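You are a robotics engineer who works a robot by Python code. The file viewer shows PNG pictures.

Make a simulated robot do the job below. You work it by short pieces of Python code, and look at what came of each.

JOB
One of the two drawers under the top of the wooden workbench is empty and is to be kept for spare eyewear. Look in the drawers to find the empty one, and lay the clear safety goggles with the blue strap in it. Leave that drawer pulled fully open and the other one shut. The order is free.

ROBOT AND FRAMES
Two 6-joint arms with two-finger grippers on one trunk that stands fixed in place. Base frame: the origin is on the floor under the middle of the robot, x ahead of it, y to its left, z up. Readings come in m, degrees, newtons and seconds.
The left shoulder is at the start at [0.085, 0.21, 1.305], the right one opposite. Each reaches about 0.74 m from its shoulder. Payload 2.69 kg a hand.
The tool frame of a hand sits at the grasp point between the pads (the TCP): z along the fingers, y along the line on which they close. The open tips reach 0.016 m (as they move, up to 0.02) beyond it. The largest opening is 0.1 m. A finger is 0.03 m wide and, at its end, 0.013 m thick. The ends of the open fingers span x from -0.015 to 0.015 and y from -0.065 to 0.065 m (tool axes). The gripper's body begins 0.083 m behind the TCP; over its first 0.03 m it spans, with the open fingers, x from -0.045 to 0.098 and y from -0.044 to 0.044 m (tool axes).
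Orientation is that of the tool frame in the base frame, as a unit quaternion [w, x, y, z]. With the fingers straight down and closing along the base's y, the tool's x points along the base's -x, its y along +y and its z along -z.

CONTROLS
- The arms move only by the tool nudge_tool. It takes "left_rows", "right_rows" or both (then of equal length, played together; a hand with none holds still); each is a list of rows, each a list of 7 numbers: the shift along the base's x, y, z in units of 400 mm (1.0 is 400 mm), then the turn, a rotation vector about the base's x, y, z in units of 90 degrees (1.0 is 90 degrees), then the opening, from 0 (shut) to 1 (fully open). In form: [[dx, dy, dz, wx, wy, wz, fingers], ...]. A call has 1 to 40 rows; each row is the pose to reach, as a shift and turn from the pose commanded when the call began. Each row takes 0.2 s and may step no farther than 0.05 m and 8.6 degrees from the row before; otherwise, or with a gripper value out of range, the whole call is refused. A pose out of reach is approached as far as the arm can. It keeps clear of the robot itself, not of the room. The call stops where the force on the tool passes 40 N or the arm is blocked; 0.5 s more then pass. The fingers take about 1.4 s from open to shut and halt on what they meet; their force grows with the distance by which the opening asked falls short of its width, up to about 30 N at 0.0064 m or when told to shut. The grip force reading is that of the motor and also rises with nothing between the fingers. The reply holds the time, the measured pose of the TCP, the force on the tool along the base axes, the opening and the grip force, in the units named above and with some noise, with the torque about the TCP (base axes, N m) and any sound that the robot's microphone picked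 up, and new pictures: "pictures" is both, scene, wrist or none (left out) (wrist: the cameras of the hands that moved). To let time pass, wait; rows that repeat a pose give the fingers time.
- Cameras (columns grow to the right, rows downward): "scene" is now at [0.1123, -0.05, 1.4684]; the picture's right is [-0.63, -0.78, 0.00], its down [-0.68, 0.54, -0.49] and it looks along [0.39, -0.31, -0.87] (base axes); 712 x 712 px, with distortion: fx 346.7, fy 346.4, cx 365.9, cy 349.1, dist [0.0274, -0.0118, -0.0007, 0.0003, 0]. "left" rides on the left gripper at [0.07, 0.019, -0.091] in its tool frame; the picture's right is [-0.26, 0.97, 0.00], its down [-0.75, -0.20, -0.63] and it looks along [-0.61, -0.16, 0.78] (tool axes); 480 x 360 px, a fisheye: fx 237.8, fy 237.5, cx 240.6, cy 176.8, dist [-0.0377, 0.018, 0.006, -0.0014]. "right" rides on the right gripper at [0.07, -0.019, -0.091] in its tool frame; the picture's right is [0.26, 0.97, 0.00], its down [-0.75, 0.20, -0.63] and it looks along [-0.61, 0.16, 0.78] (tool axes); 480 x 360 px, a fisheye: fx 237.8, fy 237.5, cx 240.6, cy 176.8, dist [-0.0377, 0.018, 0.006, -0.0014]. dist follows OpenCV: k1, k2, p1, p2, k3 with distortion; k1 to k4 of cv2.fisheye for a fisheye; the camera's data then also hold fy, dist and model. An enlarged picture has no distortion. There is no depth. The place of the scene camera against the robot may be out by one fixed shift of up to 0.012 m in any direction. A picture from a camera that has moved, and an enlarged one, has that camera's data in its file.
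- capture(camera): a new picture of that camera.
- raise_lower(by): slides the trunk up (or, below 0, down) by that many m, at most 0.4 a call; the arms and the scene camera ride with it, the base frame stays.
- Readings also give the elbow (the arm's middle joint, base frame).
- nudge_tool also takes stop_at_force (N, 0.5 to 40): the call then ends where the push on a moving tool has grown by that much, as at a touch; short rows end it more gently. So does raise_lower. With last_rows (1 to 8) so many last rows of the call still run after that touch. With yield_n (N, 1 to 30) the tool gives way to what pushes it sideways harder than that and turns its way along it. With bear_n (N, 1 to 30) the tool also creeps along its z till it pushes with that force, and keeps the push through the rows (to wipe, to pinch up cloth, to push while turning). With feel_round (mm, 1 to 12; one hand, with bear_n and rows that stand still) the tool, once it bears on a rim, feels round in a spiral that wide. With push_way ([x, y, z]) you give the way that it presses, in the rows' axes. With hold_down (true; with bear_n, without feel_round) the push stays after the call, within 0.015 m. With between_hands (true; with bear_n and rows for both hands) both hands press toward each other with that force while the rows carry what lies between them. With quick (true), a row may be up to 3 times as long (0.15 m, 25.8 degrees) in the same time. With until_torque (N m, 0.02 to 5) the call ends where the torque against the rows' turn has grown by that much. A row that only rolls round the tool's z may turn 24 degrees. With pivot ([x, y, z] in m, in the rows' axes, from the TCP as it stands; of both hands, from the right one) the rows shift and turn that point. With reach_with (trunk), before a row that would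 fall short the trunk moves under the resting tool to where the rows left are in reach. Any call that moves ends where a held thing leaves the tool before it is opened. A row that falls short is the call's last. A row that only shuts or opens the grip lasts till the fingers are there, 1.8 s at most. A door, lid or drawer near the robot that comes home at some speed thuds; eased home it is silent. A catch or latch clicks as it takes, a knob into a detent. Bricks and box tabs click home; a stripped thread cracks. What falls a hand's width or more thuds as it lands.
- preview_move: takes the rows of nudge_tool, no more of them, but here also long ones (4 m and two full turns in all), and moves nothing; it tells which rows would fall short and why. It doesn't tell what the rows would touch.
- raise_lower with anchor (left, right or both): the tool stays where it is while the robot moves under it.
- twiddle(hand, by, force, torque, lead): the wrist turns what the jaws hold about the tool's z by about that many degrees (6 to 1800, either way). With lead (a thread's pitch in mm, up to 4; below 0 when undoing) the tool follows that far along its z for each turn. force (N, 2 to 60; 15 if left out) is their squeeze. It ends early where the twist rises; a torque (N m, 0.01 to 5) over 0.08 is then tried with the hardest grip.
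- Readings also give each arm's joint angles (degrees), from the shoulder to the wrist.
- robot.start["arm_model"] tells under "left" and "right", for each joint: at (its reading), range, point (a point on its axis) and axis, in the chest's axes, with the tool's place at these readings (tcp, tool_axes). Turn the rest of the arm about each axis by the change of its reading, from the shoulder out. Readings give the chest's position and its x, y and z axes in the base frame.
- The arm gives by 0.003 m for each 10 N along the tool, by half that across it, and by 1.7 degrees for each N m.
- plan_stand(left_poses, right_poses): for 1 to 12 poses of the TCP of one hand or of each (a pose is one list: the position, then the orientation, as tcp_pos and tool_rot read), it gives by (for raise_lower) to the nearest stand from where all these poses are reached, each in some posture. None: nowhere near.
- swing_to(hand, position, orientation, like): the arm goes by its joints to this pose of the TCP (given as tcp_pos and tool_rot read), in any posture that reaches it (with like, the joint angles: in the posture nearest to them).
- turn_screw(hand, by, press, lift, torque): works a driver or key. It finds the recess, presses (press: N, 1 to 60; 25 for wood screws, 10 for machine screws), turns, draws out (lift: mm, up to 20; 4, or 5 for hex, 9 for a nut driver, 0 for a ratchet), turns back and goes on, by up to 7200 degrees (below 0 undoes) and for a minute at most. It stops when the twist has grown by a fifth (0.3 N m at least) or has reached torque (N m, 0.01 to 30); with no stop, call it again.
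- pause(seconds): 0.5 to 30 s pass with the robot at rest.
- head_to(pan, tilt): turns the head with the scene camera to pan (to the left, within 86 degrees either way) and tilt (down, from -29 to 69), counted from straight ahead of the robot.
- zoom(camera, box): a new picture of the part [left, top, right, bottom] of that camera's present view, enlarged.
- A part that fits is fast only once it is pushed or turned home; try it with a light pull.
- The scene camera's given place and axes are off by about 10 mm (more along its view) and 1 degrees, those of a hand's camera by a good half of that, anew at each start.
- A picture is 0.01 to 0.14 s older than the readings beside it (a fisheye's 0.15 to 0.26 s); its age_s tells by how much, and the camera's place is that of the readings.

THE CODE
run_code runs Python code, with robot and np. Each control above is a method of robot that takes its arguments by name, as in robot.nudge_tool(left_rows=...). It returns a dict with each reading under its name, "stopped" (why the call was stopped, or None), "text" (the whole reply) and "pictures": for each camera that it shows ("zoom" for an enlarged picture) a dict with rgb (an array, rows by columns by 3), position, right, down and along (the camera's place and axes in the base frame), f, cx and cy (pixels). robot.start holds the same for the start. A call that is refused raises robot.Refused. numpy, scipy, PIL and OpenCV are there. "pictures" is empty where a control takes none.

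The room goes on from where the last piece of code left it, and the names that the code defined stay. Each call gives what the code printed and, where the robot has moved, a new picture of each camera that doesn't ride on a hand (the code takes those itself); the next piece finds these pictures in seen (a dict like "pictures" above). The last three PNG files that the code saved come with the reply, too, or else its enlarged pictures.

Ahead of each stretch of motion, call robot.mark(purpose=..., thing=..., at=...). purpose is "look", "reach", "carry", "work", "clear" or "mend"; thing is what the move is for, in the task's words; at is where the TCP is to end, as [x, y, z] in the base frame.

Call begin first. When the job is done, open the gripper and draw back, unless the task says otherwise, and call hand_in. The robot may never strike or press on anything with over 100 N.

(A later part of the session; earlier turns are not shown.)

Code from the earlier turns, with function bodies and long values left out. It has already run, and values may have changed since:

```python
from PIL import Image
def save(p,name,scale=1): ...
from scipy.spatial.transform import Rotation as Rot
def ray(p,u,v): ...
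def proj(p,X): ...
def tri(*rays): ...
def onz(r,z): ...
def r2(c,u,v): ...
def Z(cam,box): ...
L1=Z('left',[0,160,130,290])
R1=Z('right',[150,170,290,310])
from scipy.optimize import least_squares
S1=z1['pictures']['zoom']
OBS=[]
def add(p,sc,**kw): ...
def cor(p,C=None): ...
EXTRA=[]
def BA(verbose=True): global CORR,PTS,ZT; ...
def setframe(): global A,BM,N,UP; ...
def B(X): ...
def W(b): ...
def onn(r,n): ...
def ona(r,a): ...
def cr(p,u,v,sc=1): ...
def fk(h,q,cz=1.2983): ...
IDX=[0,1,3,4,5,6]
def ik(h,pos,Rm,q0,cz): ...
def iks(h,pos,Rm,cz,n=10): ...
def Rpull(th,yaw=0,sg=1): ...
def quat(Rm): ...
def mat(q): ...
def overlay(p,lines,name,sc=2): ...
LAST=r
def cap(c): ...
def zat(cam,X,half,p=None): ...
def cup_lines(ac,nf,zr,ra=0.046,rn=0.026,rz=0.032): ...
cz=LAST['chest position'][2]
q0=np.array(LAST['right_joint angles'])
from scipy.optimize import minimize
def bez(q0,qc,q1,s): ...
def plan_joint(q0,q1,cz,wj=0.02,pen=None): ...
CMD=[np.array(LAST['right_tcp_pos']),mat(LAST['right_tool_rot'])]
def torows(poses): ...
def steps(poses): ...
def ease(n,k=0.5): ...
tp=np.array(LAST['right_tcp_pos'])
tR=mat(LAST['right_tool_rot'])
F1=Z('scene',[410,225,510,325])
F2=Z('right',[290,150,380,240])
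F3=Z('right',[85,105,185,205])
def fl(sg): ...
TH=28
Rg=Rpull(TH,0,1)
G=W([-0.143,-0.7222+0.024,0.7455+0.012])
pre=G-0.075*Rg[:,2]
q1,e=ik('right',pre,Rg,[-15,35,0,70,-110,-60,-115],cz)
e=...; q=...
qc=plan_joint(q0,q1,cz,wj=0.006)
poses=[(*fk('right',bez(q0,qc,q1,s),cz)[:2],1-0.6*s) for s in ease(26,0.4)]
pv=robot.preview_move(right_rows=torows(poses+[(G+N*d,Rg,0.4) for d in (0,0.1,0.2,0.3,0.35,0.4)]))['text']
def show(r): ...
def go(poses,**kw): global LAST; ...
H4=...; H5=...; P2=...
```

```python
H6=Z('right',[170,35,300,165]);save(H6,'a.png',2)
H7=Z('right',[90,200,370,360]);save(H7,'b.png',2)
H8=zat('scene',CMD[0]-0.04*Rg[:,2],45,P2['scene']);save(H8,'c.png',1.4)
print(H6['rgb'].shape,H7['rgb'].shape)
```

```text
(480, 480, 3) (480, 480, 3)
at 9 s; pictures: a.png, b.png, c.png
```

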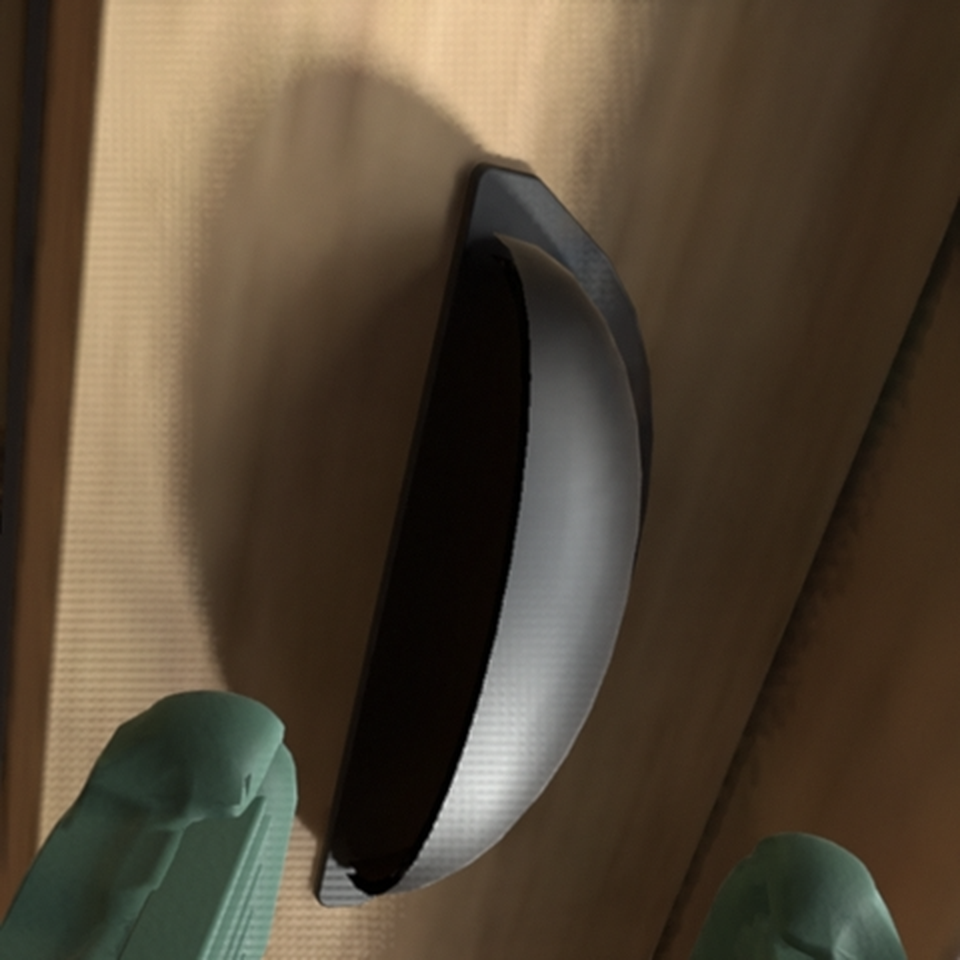

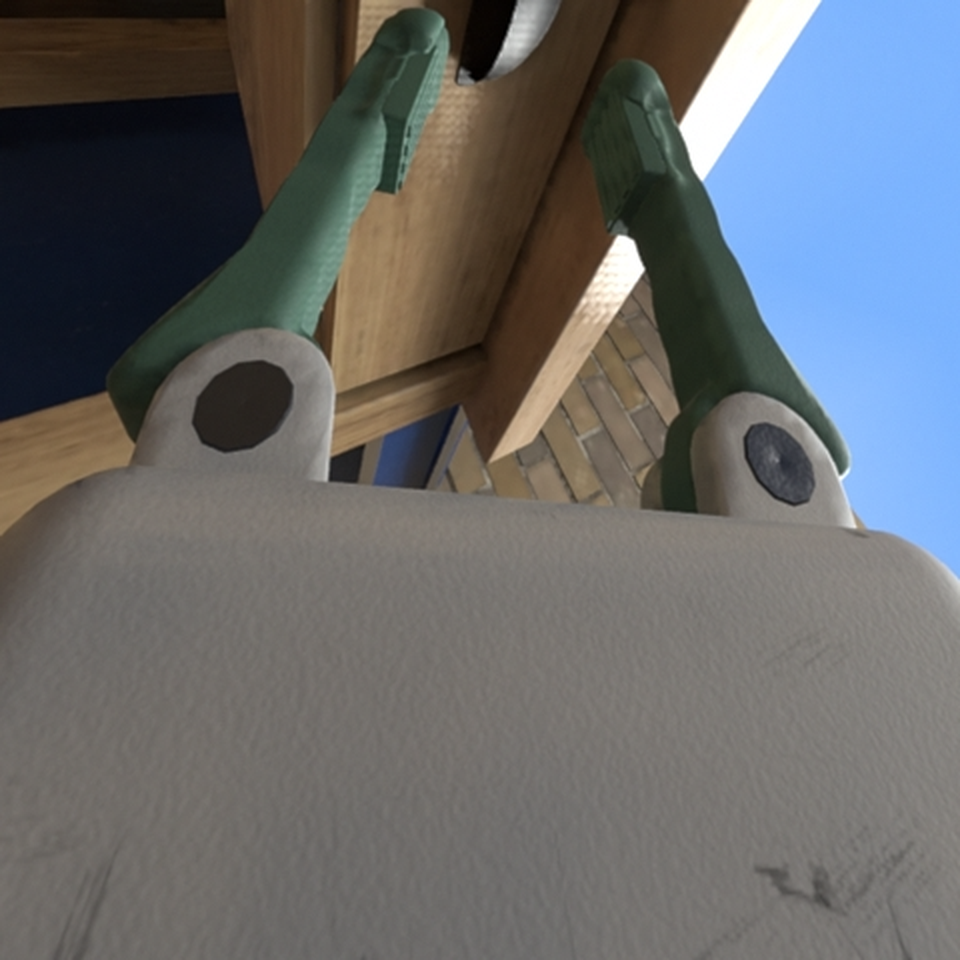

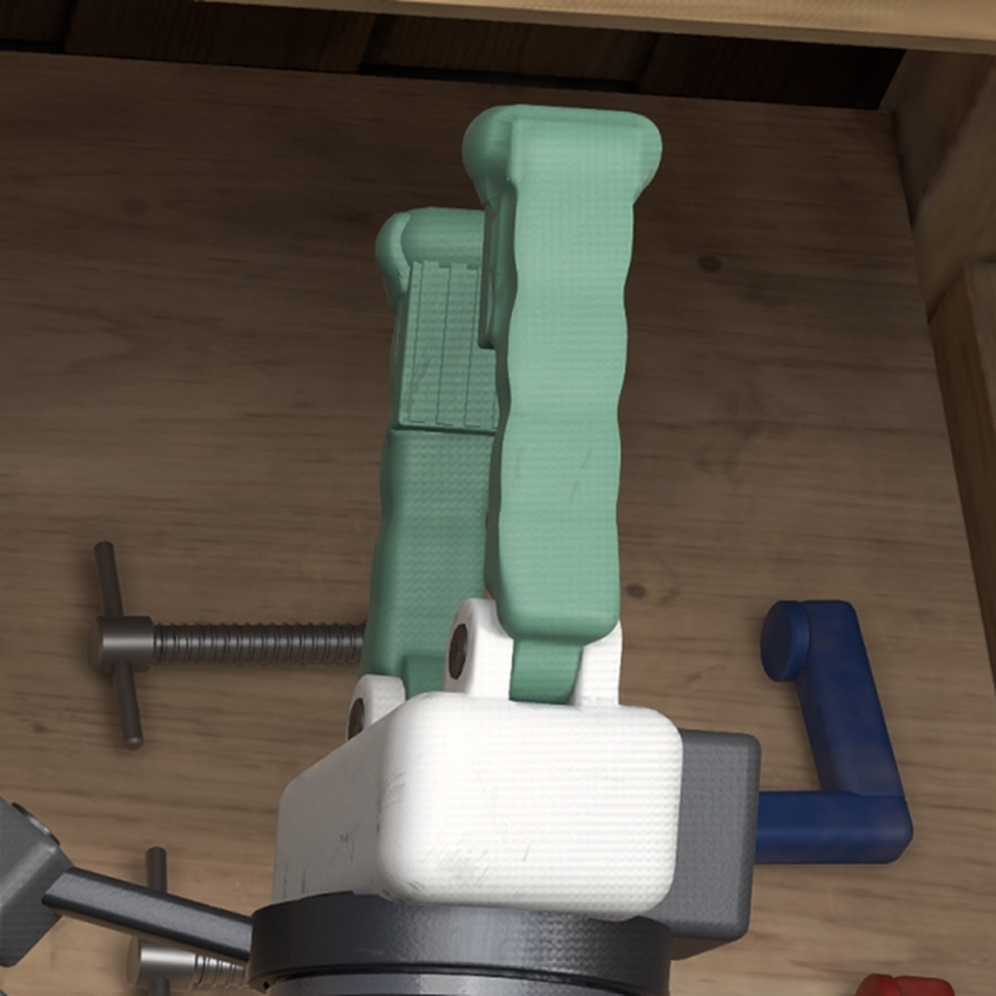

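```python
tp1,tR1=tp.copy(),tR.copy();tp2=np.array(LAST['right_tcp_pos']);tR2=mat(LAST['right_tool_rot'])
OBS[:]=[o for o in OBS if o[1]!='eLL']
add(H6,2,eRL=(481,166),eRR=(323,905));add(H5,1,eRL=(199,208),eRR=(513,228))
add(H7,2,cm=(243,406),cp=(779,464));add(H8,1.4,cp=(459,651),cm=(356,722))
add(H4,2,a1=(251,497),a2=(229,635),a3=(699,597),a4=(627,708));add(H8,1.4,a1=(399,426))
add(F2,2,b3=(324,509),b4=(160,745));add(F3,2,b1=(636,572),b2=(636,831));add(F1,1.4,b1=(808,348),b2=(699,270),b3=(360,663))
def symm(D,zt,C):
    r=[]
    for pre_,(p,R) in (('a',(tp2,tR2)),('b',(tp1,tR1))):
        T=[(D[pre_+str(i)]-p)@R for i in (1,2,3,4)]
        for t,s in zip(T[1:],([-1,1,1],[1,-1,1],[-1,-1,1])): r+=list((t*s-T[0])/0.0005)
    r+=list(((D['cm']-tp2)@tR2*[1,-1,1]-(D['cp']-tp2)@tR2)/0.0005)
    r.append((D['eRL'][2]-D['eRR'][2])/0.0005)
    return r
EXTRA[:]=[symm]
_onz=onz
def onz(r,z):   # start values for marks seen once
    o,d=r
    return o+d*0.11 if o[2]<1.0 else _onz(r,z)
BA();onz=_onz;setframe();print(np.degrees(np.arctan2(A[1],A[0])))
for k in ['h1','h5','h9','knot','pe','dLL','dLR','dRL','dRR','spot','eLR','eRL','eRR','g1','g2','g3','g4']: print(k,B(PTS[k]))
for k in ['cm','cp','a1','a3']: print(k,(PTS[k]-tp2)@tR2)
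print((PTS['b1']-tp1)@tR1)
e=B((PTS['eRL']+PTS['eRR'])/2);print(e)
overlay(H6,cup_lines(*e,rn=.025,rz=.034),'a.png');overlay(H5,cup_lines(*e,rn=.025,rz=.034),'b.png',1)
```

```text
scene [ 0.0001 -0.0047 -0.0176] [ 1.41   -0.4293  0.1388]
left [-0.0009 -0.0028  0.0035] [-0.0656  0.0404  0.283 ]
right [ 0.0025  0.0026 -0.0094] [ 0.4563  0.5622 -0.262 ]
top 0.8799199003754862 cost 31.702700358896003
a1 [ 0.35   -0.5346  0.6912] [0.9, 0.1]
a2 [ 0.3358 -0.5489  0.6914] [0.2]
a3 [ 0.3332 -0.5182  0.7333] [0.8]
a4 [ 0.3198 -0.5329  0.733 ] [0.4]
b1 [ 0.2733 -0.3927  0.8748] [1.4, 1.1]
b2 [ 0.2945 -0.3928  0.8749] [0.3, 1.0]
b3 [ 0.2735 -0.3059  0.8743] [0.9, 0.0]
b4 [ 0.2947 -0.3057  0.8745] [0.9]
bT [ 0.5427 -0.7928  0.2619] [0.5, 0.1, 0.3]
cap [ 0.8463 -0.8848  1.0372] [0.3, 0.2]
cm [ 0.3207 -0.5025  0.6596] [0.2, 0.2]
cp [ 0.2999 -0.4817  0.7141] [0.3, 0.9]
dLL [1.0894 0.0717 0.7049] [0.5, 0.3]
dLR [ 0.6453 -0.3737  0.7063] [0.7, 1.6, 1.0, 1.1, 0.4, 1.2]
dRL [ 0.6301 -0.3882  0.7062] [0.3, 0.3, 1.5, 0.3, 0.4, 1.4]
dRR [ 0.1906 -0.8301  0.708 ] [0.4, 0.2]
eLR [ 0.8328 -0.1864  0.7464] [0.1, 0.5, 0.6]
eRL [ 0.4418 -0.5714  0.751 ] [0.8, 0.8, 0.3, 0.8]
eRR [ 0.3694 -0.6433  0.7513] [0.2, 0.4, 0.5, 0.6]
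foot [ 1.0883  0.0879 -0.001 ] [0.7, 0.2, 0.4, 0.5]
g1 [ 0.6757 -0.2598  0.9259] [0.6, 0.2, 0.2]
g2 [ 0.6731 -0.2617  0.9067] [0.9, 0.3, 0.4]
g3 [ 0.7776 -0.3736  0.927 ] [0.2, 0.1]
g4 [ 0.6973 -0.3882  0.8869] [0.6, 0.7, 0.3]
glue [ 0.7688 -0.9493  1.0544] [0.4, 0.3]
h1 [ 0.9553 -0.0588  0.8799] [0.3, 0.2, 0.1, 0.2]
h10 [ 0.1911 -0.8263  0.8799] [0.0]
h2 [ 0.8697 -0.1446  0.8799] [0.1, 0.0, 0.2]
h3 [ 0.7857 -0.2301  0.8799] [0.4, 0.3, 0.1]
h4 [ 0.6996 -0.3151  0.8799] [0.2, 0.1, 0.3]
h5 [ 0.6153 -0.4006  0.8799] [0.2, 0.4, 0.2, 0.3]
h6 [ 0.5301 -0.4855  0.8799] [0.0]
h9 [ 0.276  -0.7415  0.8799] [0.1, 0.1]
knot [ 0.6597 -0.2846  0.8792] [0.4, 0.6, 0.3, 0.1]
pa [ 1.0424 -0.3363  0.8799] [0.0, 0.0, 0.0]
pb [ 1.0884 -0.3292  0.8799] [0.2, 0.1, 0.2]
pe [ 0.3596 -0.5852  0.8796] [0.0, 0.0]
prub [ 0.8866 -0.3245  0.8833] [0.5, 0.7, 0.4, 0.6]
ptip [ 1.0114 -0.2038  0.8842] [0.3, 0.1, 0.2]
rT [ 0.4483 -0.7153  0.2585] [0.3, 0.7, 0.5]
red [ 0.9105 -0.794   0.9558] [0.4, 0.2, 0.2]
spot [ 0.7762 -0.2417  0.7251] [1.0, 0.4, 0.3]
sw [1.1507 0.0024 0.9947] [0.2, 0.2]
vt [0.931  0.0929 0.9249] [0.7, 0.4]
45.14575417076368
h1 [ 0.6321 -0.7187  0.8799]
h5 [ 0.15   -0.7188  0.8799]
h9 [-0.331  -0.7187  0.8799]
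knot [ 0.2636 -0.6684  0.8792]
pe [-0.1612 -0.6677  0.8796]
dLL [ 0.8192 -0.7218  0.7049]
dLR [ 0.1902 -0.721   0.7063]
dRL [ 0.1692 -0.7205  0.7062]
dRR [-0.4541 -0.7206  0.708 ]
spot [ 0.3761 -0.7207  0.7251]
eLR [ 0.4553 -0.7219  0.7464]
eRL [-0.0934 -0.7162  0.751 ]
eRR [-0.1954 -0.7156  0.7513]
g1 [ 0.2924 -0.6622  0.9259]
g2 [ 0.2893 -0.6617  0.9067]
g3 [ 0.2835 -0.8147  0.927 ]
g4 [ 0.2166 -0.7681  0.8869]
cm [ 0.0122 -0.0308 -0.0752]
cp [ 0.0123  0.0312 -0.0751]
a1 [ 0.0101 -0.0236 -0.022 ]
a3 [ 0.0099  0.0246 -0.0226]
[ 0.0106 -0.0439 -0.022 ]
[-0.1444 -0.7159  0.7512]
at 9 s; pictures: a.png, b.png
```

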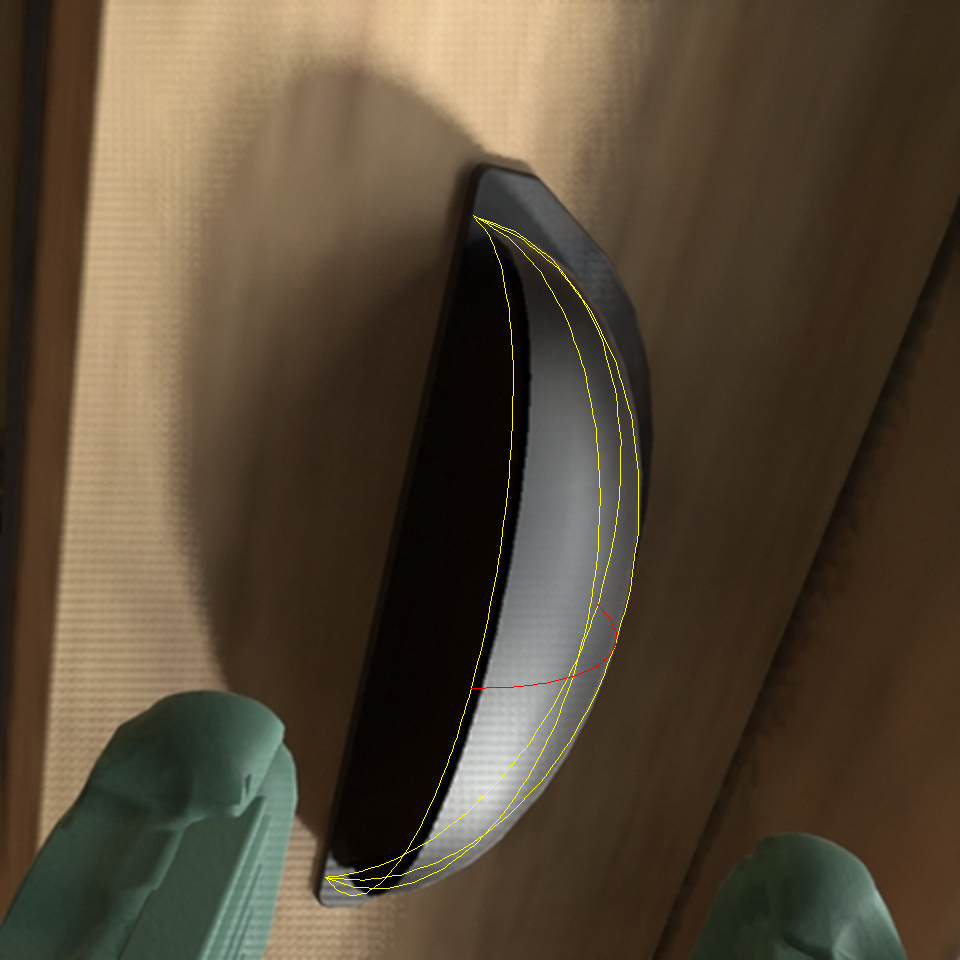

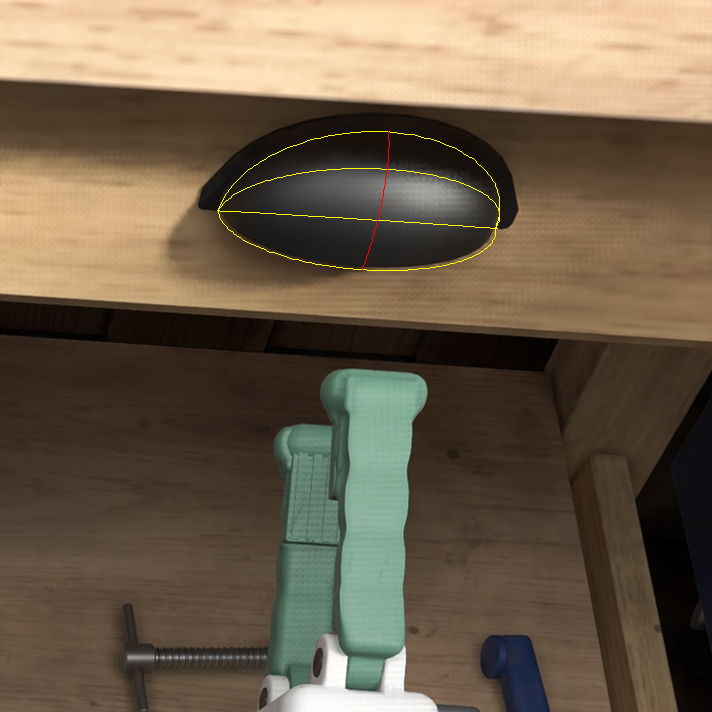

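```python
def line(p1,R1,g0,g1,n,k=0.5,p0=None,R0=None):
    p0=CMD[0] if p0 is None else p0;R0=CMD[1] if R0 is None else R0
    rv=Rot.from_matrix(R1@R0.T).as_rotvec()
    return [(p0+(p1-p0)*s,Rot.from_rotvec(rv*s).as_matrix()@R0,g0+(g1-g0)*s) for s in ease(n,k)]
CMD[:]=[tp2.copy(),tR2.copy()]
Rg=Rpull(TH,0,1);AC=-0.1444
G=W([AC,-0.716+0.027,0.753+0.0098]);G0=W([AC,-0.716+0.030,0.753+0.0085])
robot.mark(purpose='reach',thing='pull of the right drawer',at=[float(x) for x in G])
poses=line(G0,Rg,0.4,0.4,8,0.0)
poses=[(p,R,0.4 if i<4 else 0.29) for i,(p,R,g) in enumerate(poses)]
r=go(poses,stop_at_force=6)
Za=Z('right',[140,70,340,270]);save(Za,'a.png',2)
if not r['stopped']:
    r=go([(G0,Rg,0.0),((G0+G)/2,Rg,0.0),(G,Rg,0.0),(G,Rg,0.0)])
    Zb=Z('right',[140,70,340,270]);save(Zb,'b.png',2)
save(zat('scene',G,45),'c.png')
```

```text
stopped: None
t 12.3 tcpB [-0.1459 -0.6849  0.7621] forceB [ 0.0007  0.2828 -0.6   ] torqueB [0.0142 0.0141 0.01  ] w 0.029 grip 0.0 q [-5.3, 38.5, 0.0, 50.4, -117.0, -63.7, -103.3] chest [-0.0009, -0.0001, 1.0292]
  > right joints allow a turn about the tool's z of: [270.0, -60.0]
stopped: None
t 14.2 tcpB [-0.146  -0.6878  0.7593] forceB [ 0.2854  0.9892 -3.8   ] torqueB [-0.0566 -0.014  -0.02  ] w 0.0116 grip 30.1 q [-4.9, 38.5, 0.0, 49.6, -117.3, -63.7, -102.9] chest [0.0008, -0.0012, 1.0289]
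  > right joints allow a turn about the tool's z of: [270.0, -60.0]
at 14 s; pictures: scene, a.png, b.png, c.png
```

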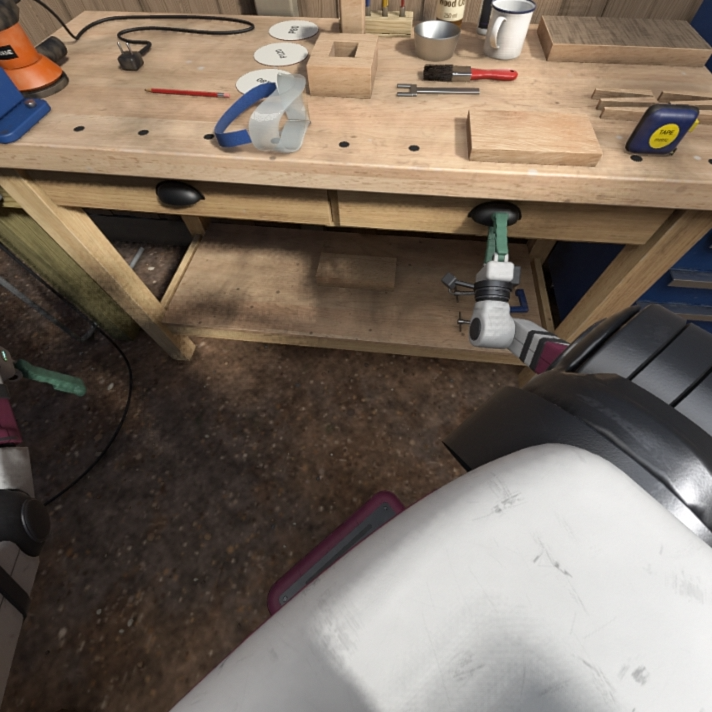

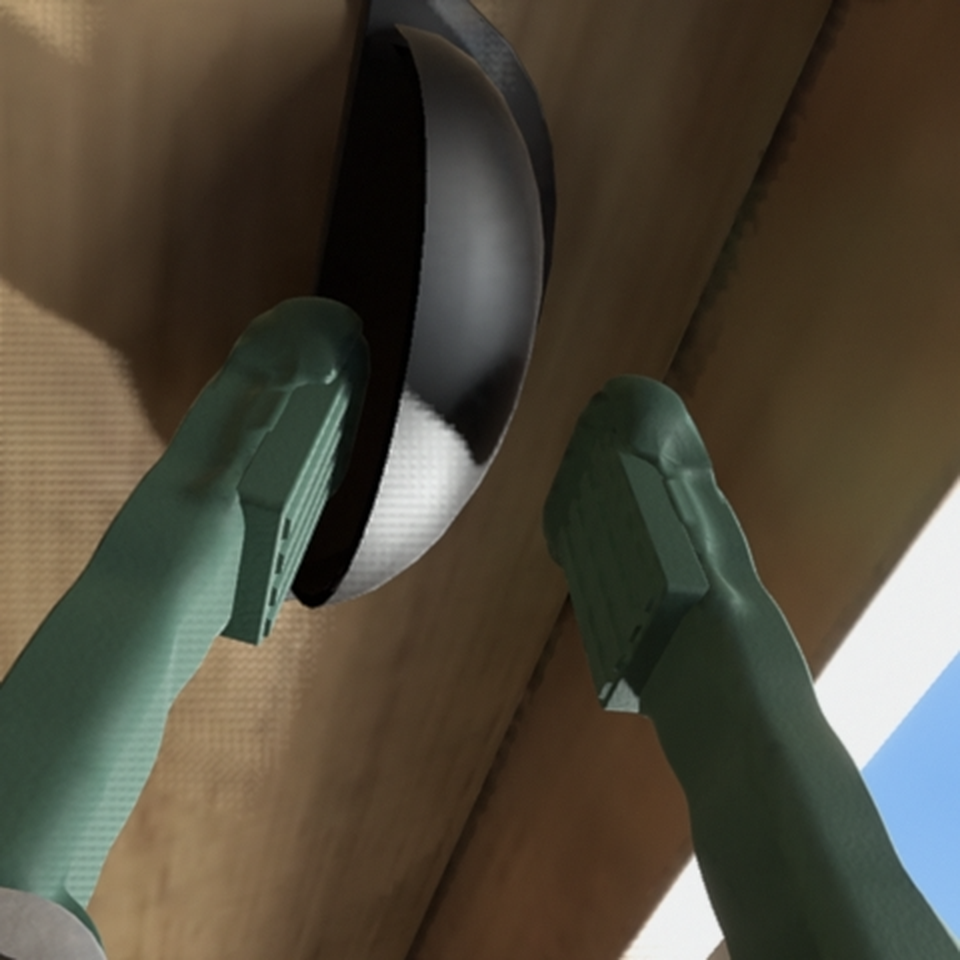

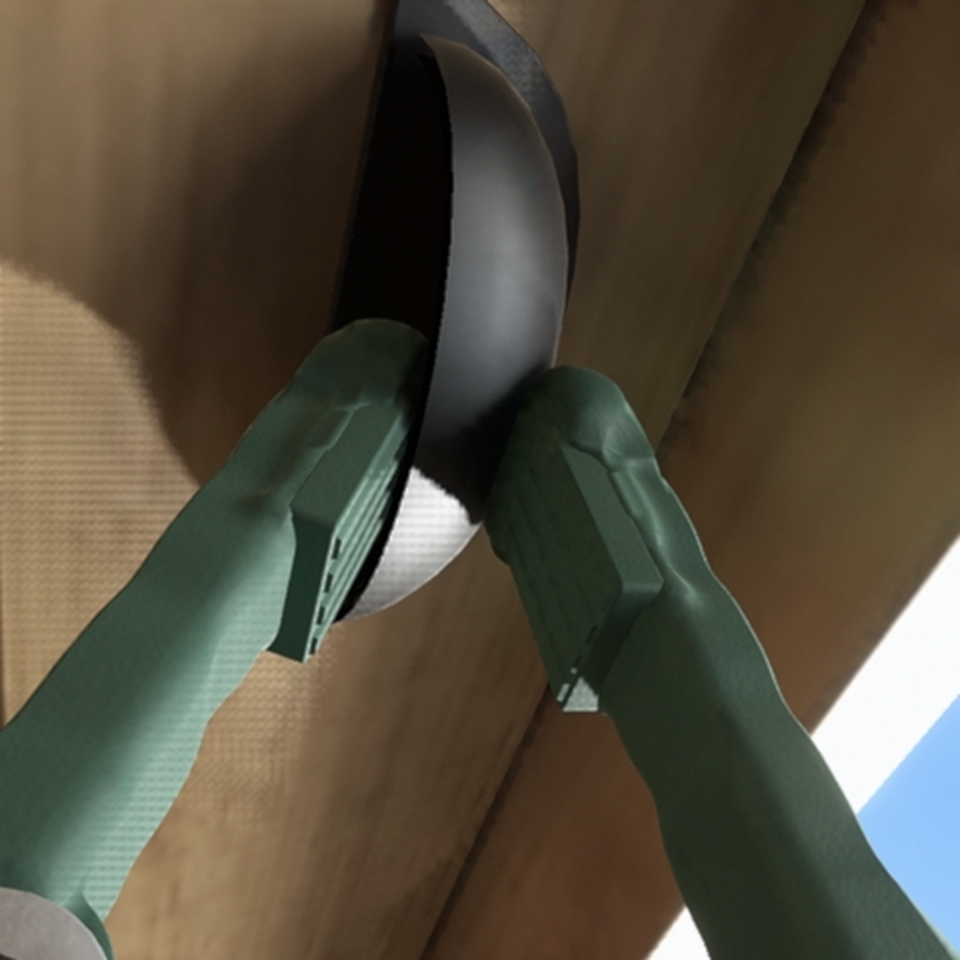

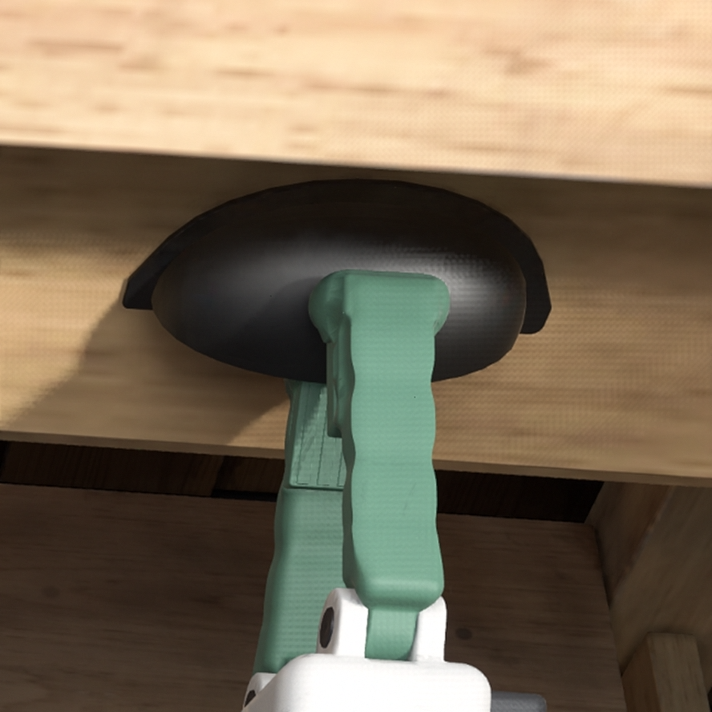

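```python
tgt=G+N*0.18-UP*0.002
robot.mark(purpose='work',thing='right drawer',at=[float(x) for x in tgt])
r=go(line(tgt,Rg,0,0,15,0.7))
save(Z('scene',[312,120,712,520]),'a.png');save(Z('right',[140,70,340,270]),'b.png',2)
```

```text
stopped: None
t 17.5 tcpB [-0.1449 -0.5118  0.7593] forceB [ 2.4643 -4.1782 -2.5   ] torqueB [-0.0919 -0.0068 -0.05  ] w 0.0111 grip 30.2 q [-31.9, 24.9, 0.0, 84.3, -121.2, -69.8, -116.8] chest [0.0011, -0.0011, 1.029]
  > right joints allow a turn about the tool's z of: [290.0, -50.0]
at 18 s; pictures: scene, a.png, b.png
```

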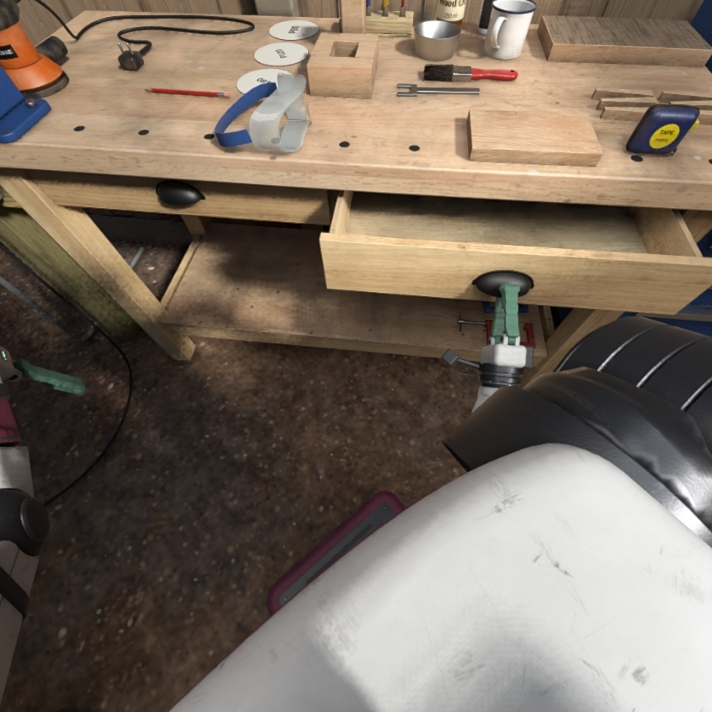

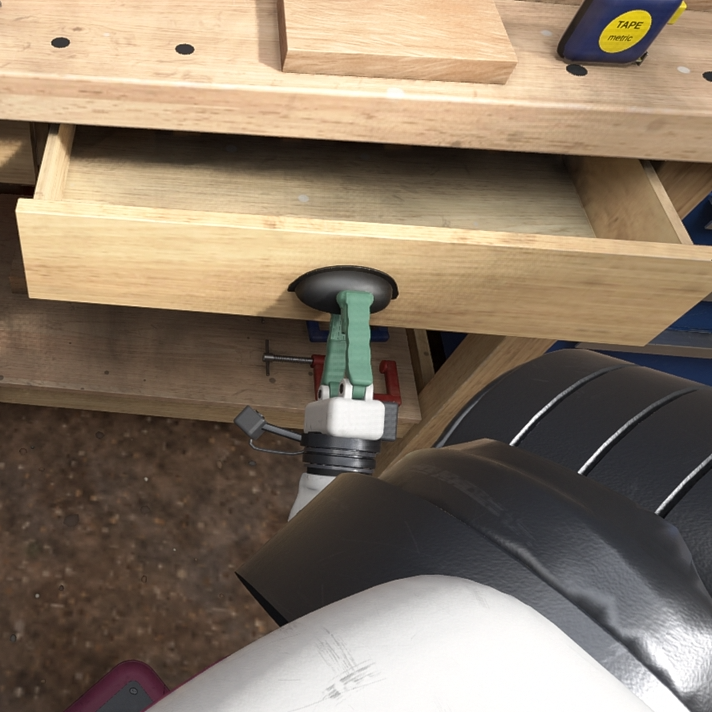

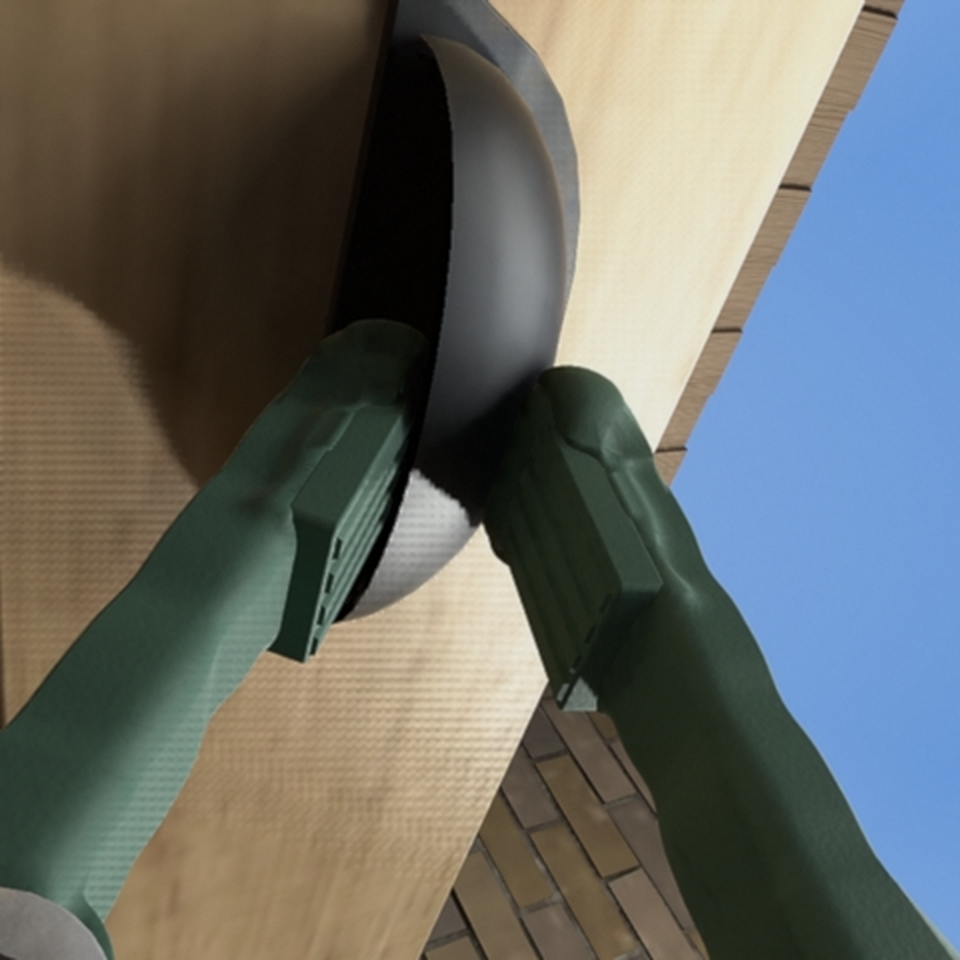

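```python
tgt=G+N*0.43-UP*0.003+A*0.002
poses=line(tgt,Rg,0,0,25,0.0)
print(robot.preview_move(right_rows=torows(poses))['text'])
robot.mark(purpose='work',thing='right drawer',at=[float(x) for x in G+N*0.35])
r=go(poses,stop_at_force=12)
D1=Z('scene',[312,120,712,520]);save(D1,'a.png');save(Z('right',[140,70,340,270]),'b.png',2)
```

```text
right hand would fall short: row 24, 25 (row 24: the arm would meet the robot's body; short by 0.007 m and 0.0 degrees; the last pose is in reach with the trunk moved by 0.05 m; with reach_with the robot looks for a place from which the rows are in reach)
stopped: stopped in row 22 (right hand): the force on the tool changed by as much as was asked; the commanded pose now lies on the row's line, as far along as the tool got
t 26.7 tcpB [-0.1462 -0.3026  0.7591] forceB [-1.2134 -4.4517  0.7   ] torqueB [-0.1696  0.0287  0.11  ] w 0.0111 grip 30.1 q [-58.4, -0.8, 0.0, 93.7, -150.2, -80.9, -103.0] chest [-0.0002, 0.0004, 1.0297]
  > right joints allow a turn about the tool's z of: [270.0, -70.0]
  > stopped in row 22 (right hand): the force on the tool changed by as much as was asked; the commanded pose now lies on the row's line, as far along as the tool got
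at 27 s; pictures: scene, a.png, b.png
```

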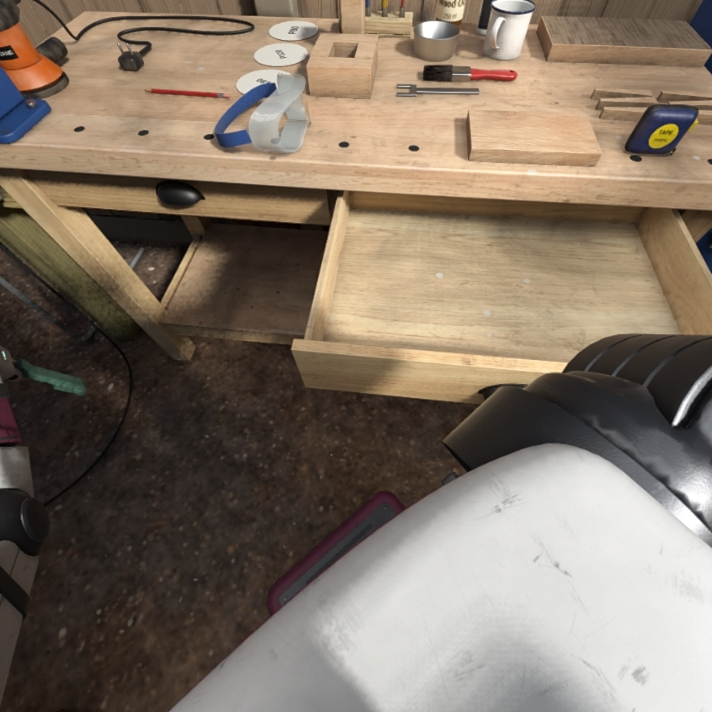

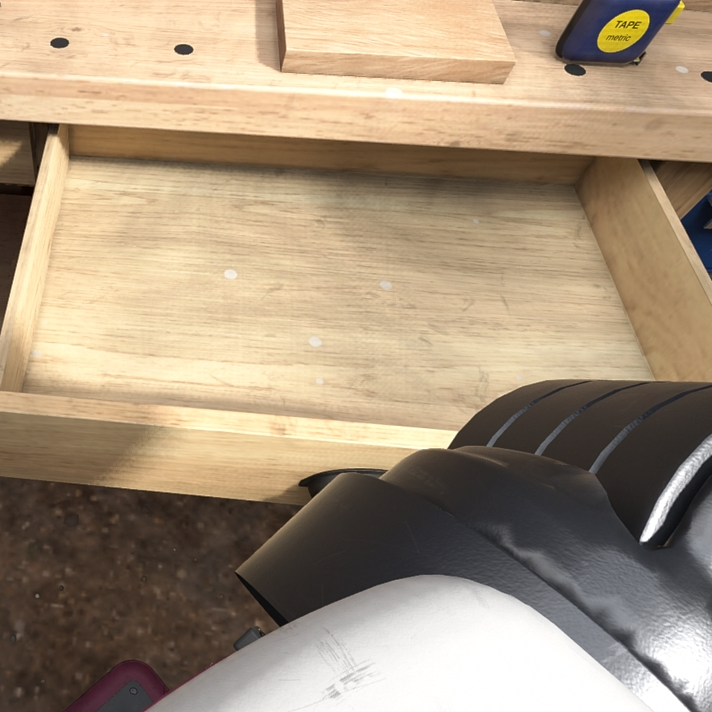

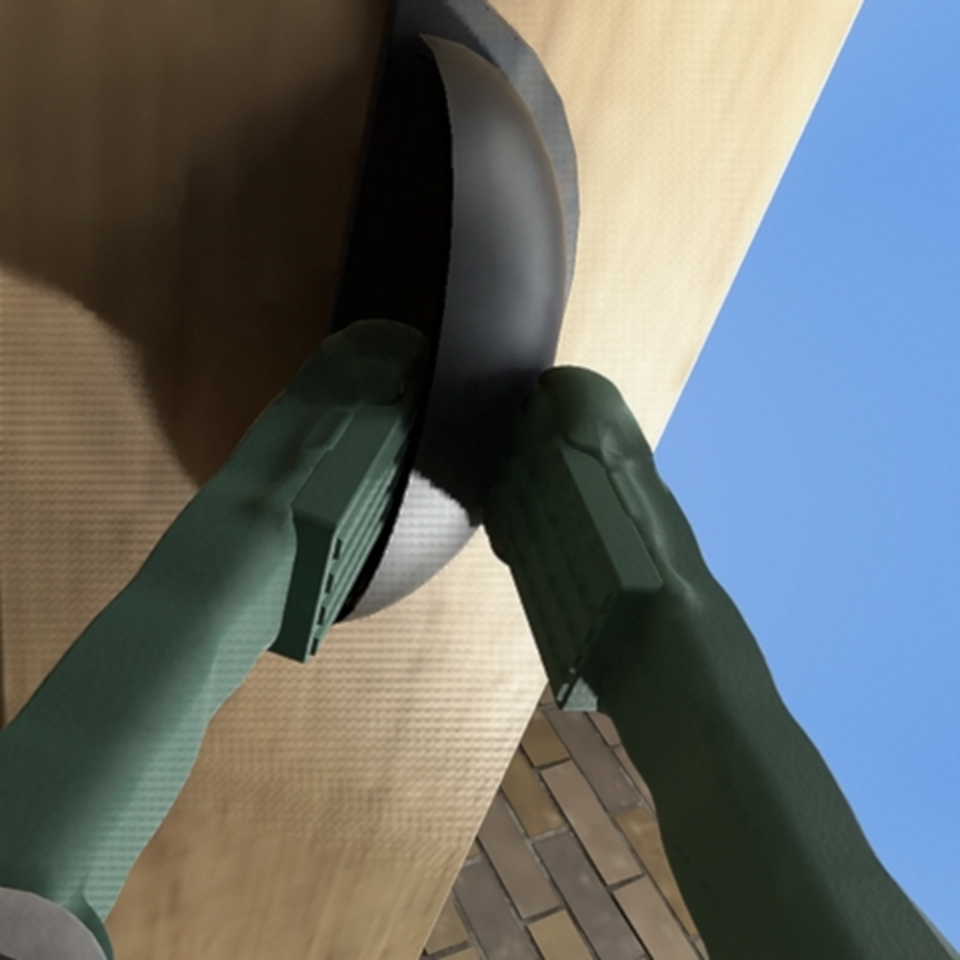

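```python
P3=cap('scene')
GZ=Z('scene',[205,55,325,175]);save(GZ,'a.png',1.4)
def crop(p,box,sc):
    q=dict(p);q['rgb']=np.array(Image.fromarray(p['rgb']).crop(box).resize(((box[2]-box[0])*sc,(box[3]-box[1])*sc),Image.LANCZOS))
    q['f']=p['f']*sc;q['cx']=(p['cx']-box[0]+.5)*sc-.5;q['cy']=(p['cy']-box[1]+.5)*sc-.5
    if 'fy' in p:q['fy']=p['fy']*sc
    return q
GS1=crop(S1,(260,110,550,380),3);GL1=crop(L1,(85,60,275,180),5);GR1=crop(R1,(75,160,325,335),4)
save(GS1,'b.png');save(GL1,'c.png')
nf=-0.7185+0.385
print('front top-left',B(onn(cr(P3,291,349),nf)),'bottom',B(onn(cr(P3,305,387),nf)))
for z in (0.715,0.72,0.725): print(z,'floor corners',B(onz(cr(D1,69,156),z)),B(onz(cr(D1,576,185),z)),B(onz(cr(D1,22,390),z)),B(onz(cr(D1,654,378),z)))
```

```text
front top-left [ 0.1687 -0.3335  0.8271] bottom [ 0.1693 -0.3335  0.7084]
0.715 floor corners [ 0.155  -0.7671  0.715 ] [-0.4503 -0.773   0.715 ] [ 0.1542 -0.4212  0.715 ] [-0.4469 -0.497   0.715 ]
0.72 floor corners [ 0.1539 -0.7606  0.72  ] [-0.4454 -0.7664  0.72  ] [ 0.1531 -0.4181  0.72  ] [-0.442  -0.4931  0.72  ]
0.725 floor corners [ 0.1528 -0.754   0.725 ] [-0.4404 -0.7598  0.725 ] [ 0.152 -0.415  0.725] [-0.4371 -0.4893  0.725 ]
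at 27 s; pictures: a.png, b.png, c.png
```

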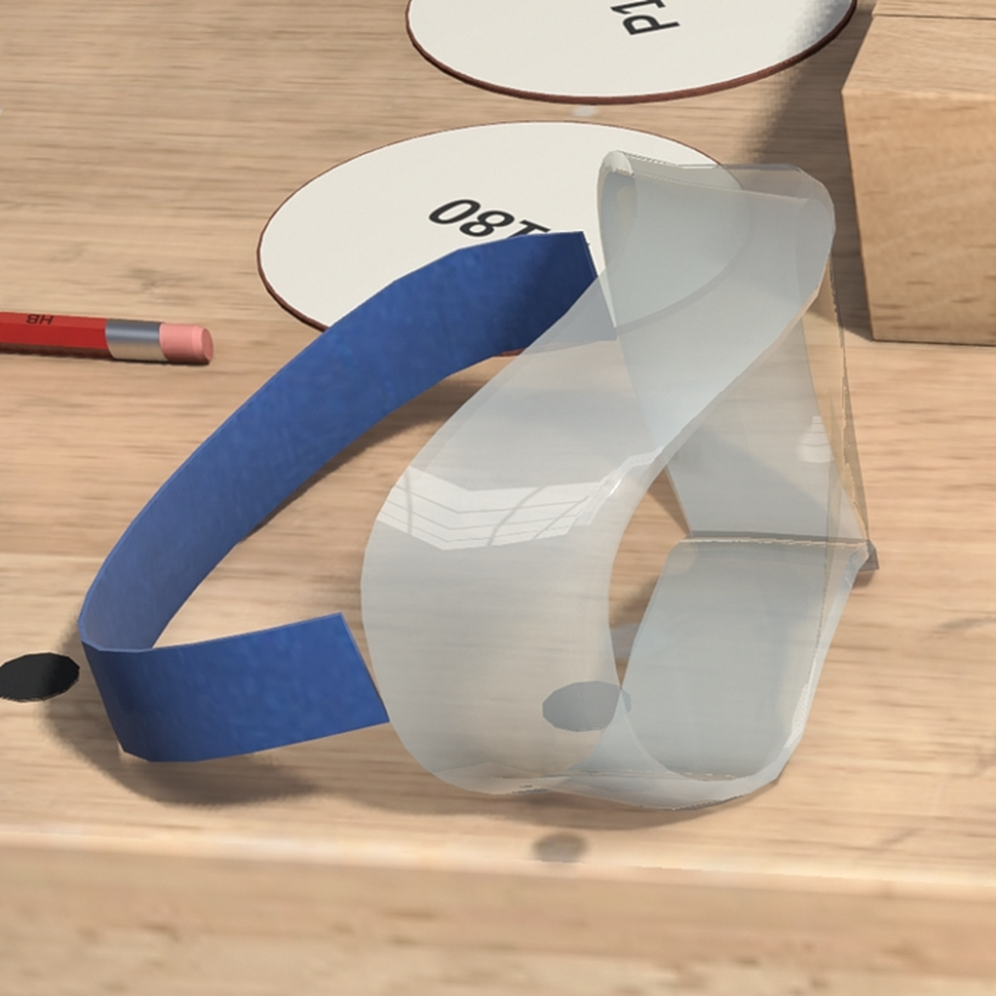

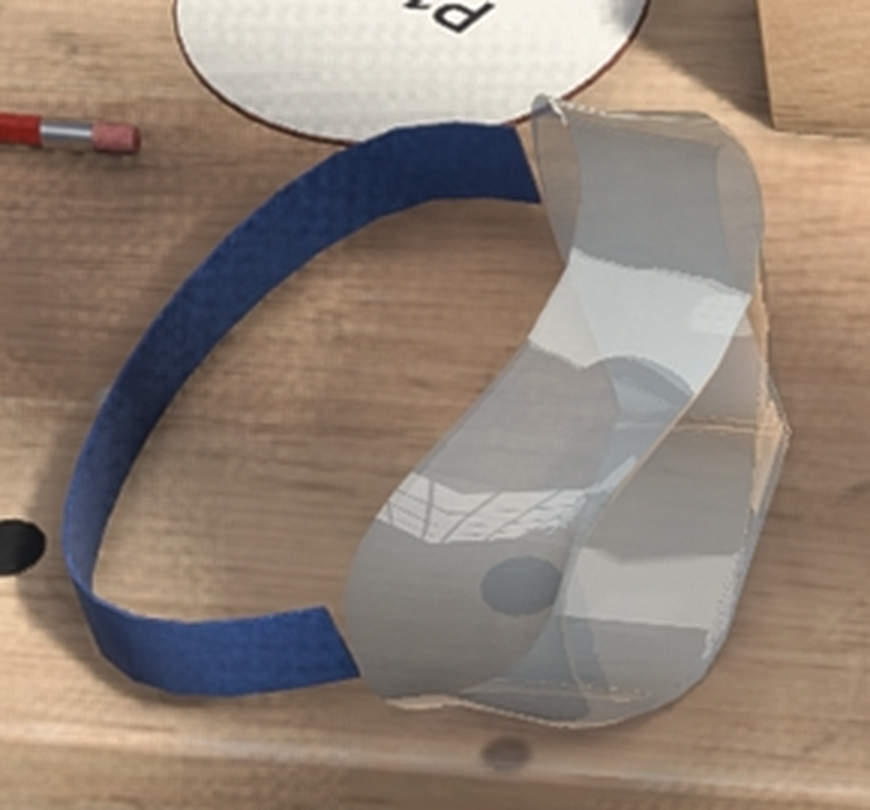

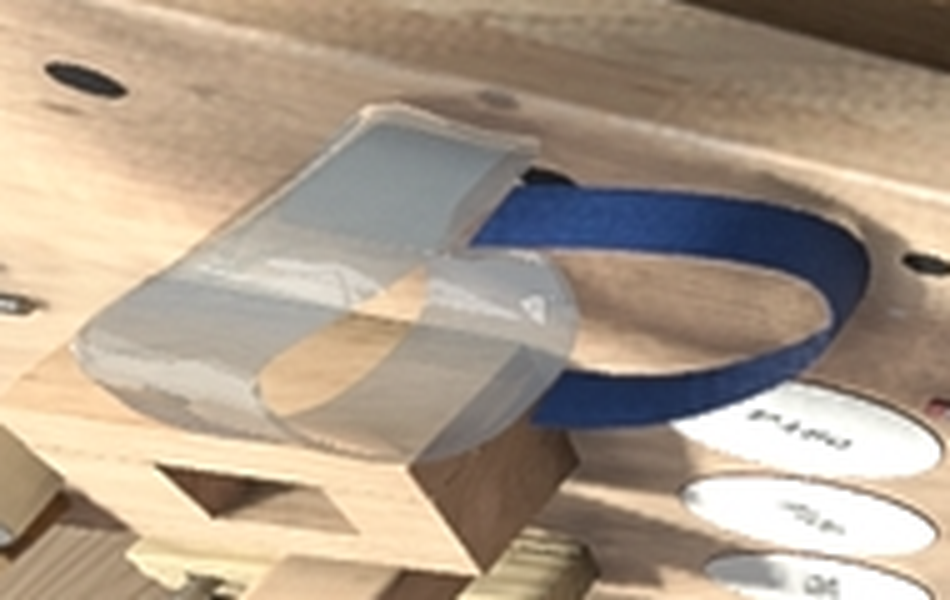

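```python
def gring(x,rear,n=240):
    a0,n0,yaw,hw,hh,dep,wrap,ex,zc,fl=x
    t=np.linspace(0,2*np.pi,n);u=np.sign(np.cos(t))*np.abs(np.cos(t))**(2/ex);v=np.sign(np.sin(t))*np.abs(np.sin(t))**(2/ex)
    s=fl if rear else 1
    d=wrap*u*u+(dep if rear else 0);U=hw*u*s
    return W(np.c_[a0+d*np.cos(yaw)-U*np.sin(yaw),n0+d*np.sin(yaw)+U*np.cos(yaw),zc+hh*v*s])
EP=[(GZ,1.4,1,[(410,467),(375,520),(361,590),(375,680),(420,765),(500,365),(600,280),(612,152),(598,200),(615,320)]),
(GZ,1.4,0,[(830,205),(828,260),(790,320),(700,410),(640,485),(612,560),(610,630),(615,700),(590,760)]),
(GS1,1,1,[(415,475),(365,545),(345,610),(360,675),(470,410),(530,340),(575,250),(578,170),(545,98),(533,130),(560,250)]),
(GS1,1,0,[(715,115),(755,175),(762,240),(750,298),(695,395),(620,490),(575,560),(555,620),(500,675)]),
(R1,2,0,[(186,578),(230,550),(282,533),(360,517),(450,497),(485,470)]),(R1,2,1,[(243,634),(300,608),(400,582),(500,560),(550,535),(566,490),(555,450)])]
def segd(P,q):
    a=P[:-1];b=P[1:]-a;t=np.clip(((q-a)*b).sum(1)/((b*b).sum(1)+1e-12),0,1);return np.linalg.norm(a+b*t[:,None]-q,axis=1).min()
def fg(x):
    r=[]
    for p,sc,rear,pts in EP:
        uv=(proj(cor(p),gring(x,rear))+.5)*sc-.5;r+=[segd(uv,np.array(q)) for q in pts]
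    return np.r_[r,(x[8]-x[4]-0.881)*1000]
sg_=least_squares(fg,[0.22,-0.735,-0.05,0.078,0.036,0.04,0.025,3,0.917,1],loss='soft_l1',f_scale=3,x_scale=[.01,.01,.1,.01,.01,.01,.01,1,.01,.1]);GX=sg_.x;print(GX,np.degrees(GX[2]),np.round(sg_.fun,1))
gl=[(gring(GX,0,60),'red'),(gring(GX,1,60),'yellow')]
overlay(GZ,gl,'a.png',1.4);overlay(GR1,gl,'b.png',1);overlay(GL1,gl,'c.png',1)
print('strap top',[np.round(B(onz(cr(GS1,u,v),0.926)),3) for u,v in [(150,615),(68,560),(80,430),(180,280),(330,150)]])
print('strap top',[np.round(B(onz(cr(GZ,u,v,1.4),0.926)),3) for u,v in [(150,645),(80,625),(150,490),(300,340),(450,255)]])
print('block',B(onz(cr(S1,518,153),ZT)),B(onz(cr(S1,678,163),ZT)))
```

```text
[ 0.2119 -0.7372 -0.0374  0.0772  0.0363  0.0427  0.0304  2.9211  0.9162
  1.0455] -2.141197621174215 [ 4.7  7.1  2.3  1.9  0.2  6.1  7.8  0.7  2.3  1.2  2.7  0.8  3.7  7.7
  3.5 10.  19.4 11.9 32.3  2.5  0.2  1.5  1.4  5.1 12.5 11.   8.1  4.4
  1.5  0.8  1.6  3.5  1.   0.6  0.4  0.6  4.1  4.1 57.4  0.9  3.4  0.9
  0.3  1.1  9.1  3.1  2.5  0.3  1.7  3.1  3.7  4.4 -1.1]
strap top [array([ 0.328, -0.656,  0.926]), array([ 0.35 , -0.67 ,  0.926]), array([ 0.358, -0.708,  0.926]), array([ 0.348, -0.757,  0.926]), array([ 0.325, -0.804,  0.926])]
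strap top [array([ 0.325, -0.648,  0.926]), array([ 0.341, -0.654,  0.926]), array([ 0.343, -0.703,  0.926]), array([ 0.331, -0.765,  0.926]), array([ 0.31 , -0.804,  0.926])]
block [ 0.2393 -0.8793  0.8799] [ 0.1195 -0.8799  0.8799]
at 27 s; pictures: a.png, b.png, c.png
```

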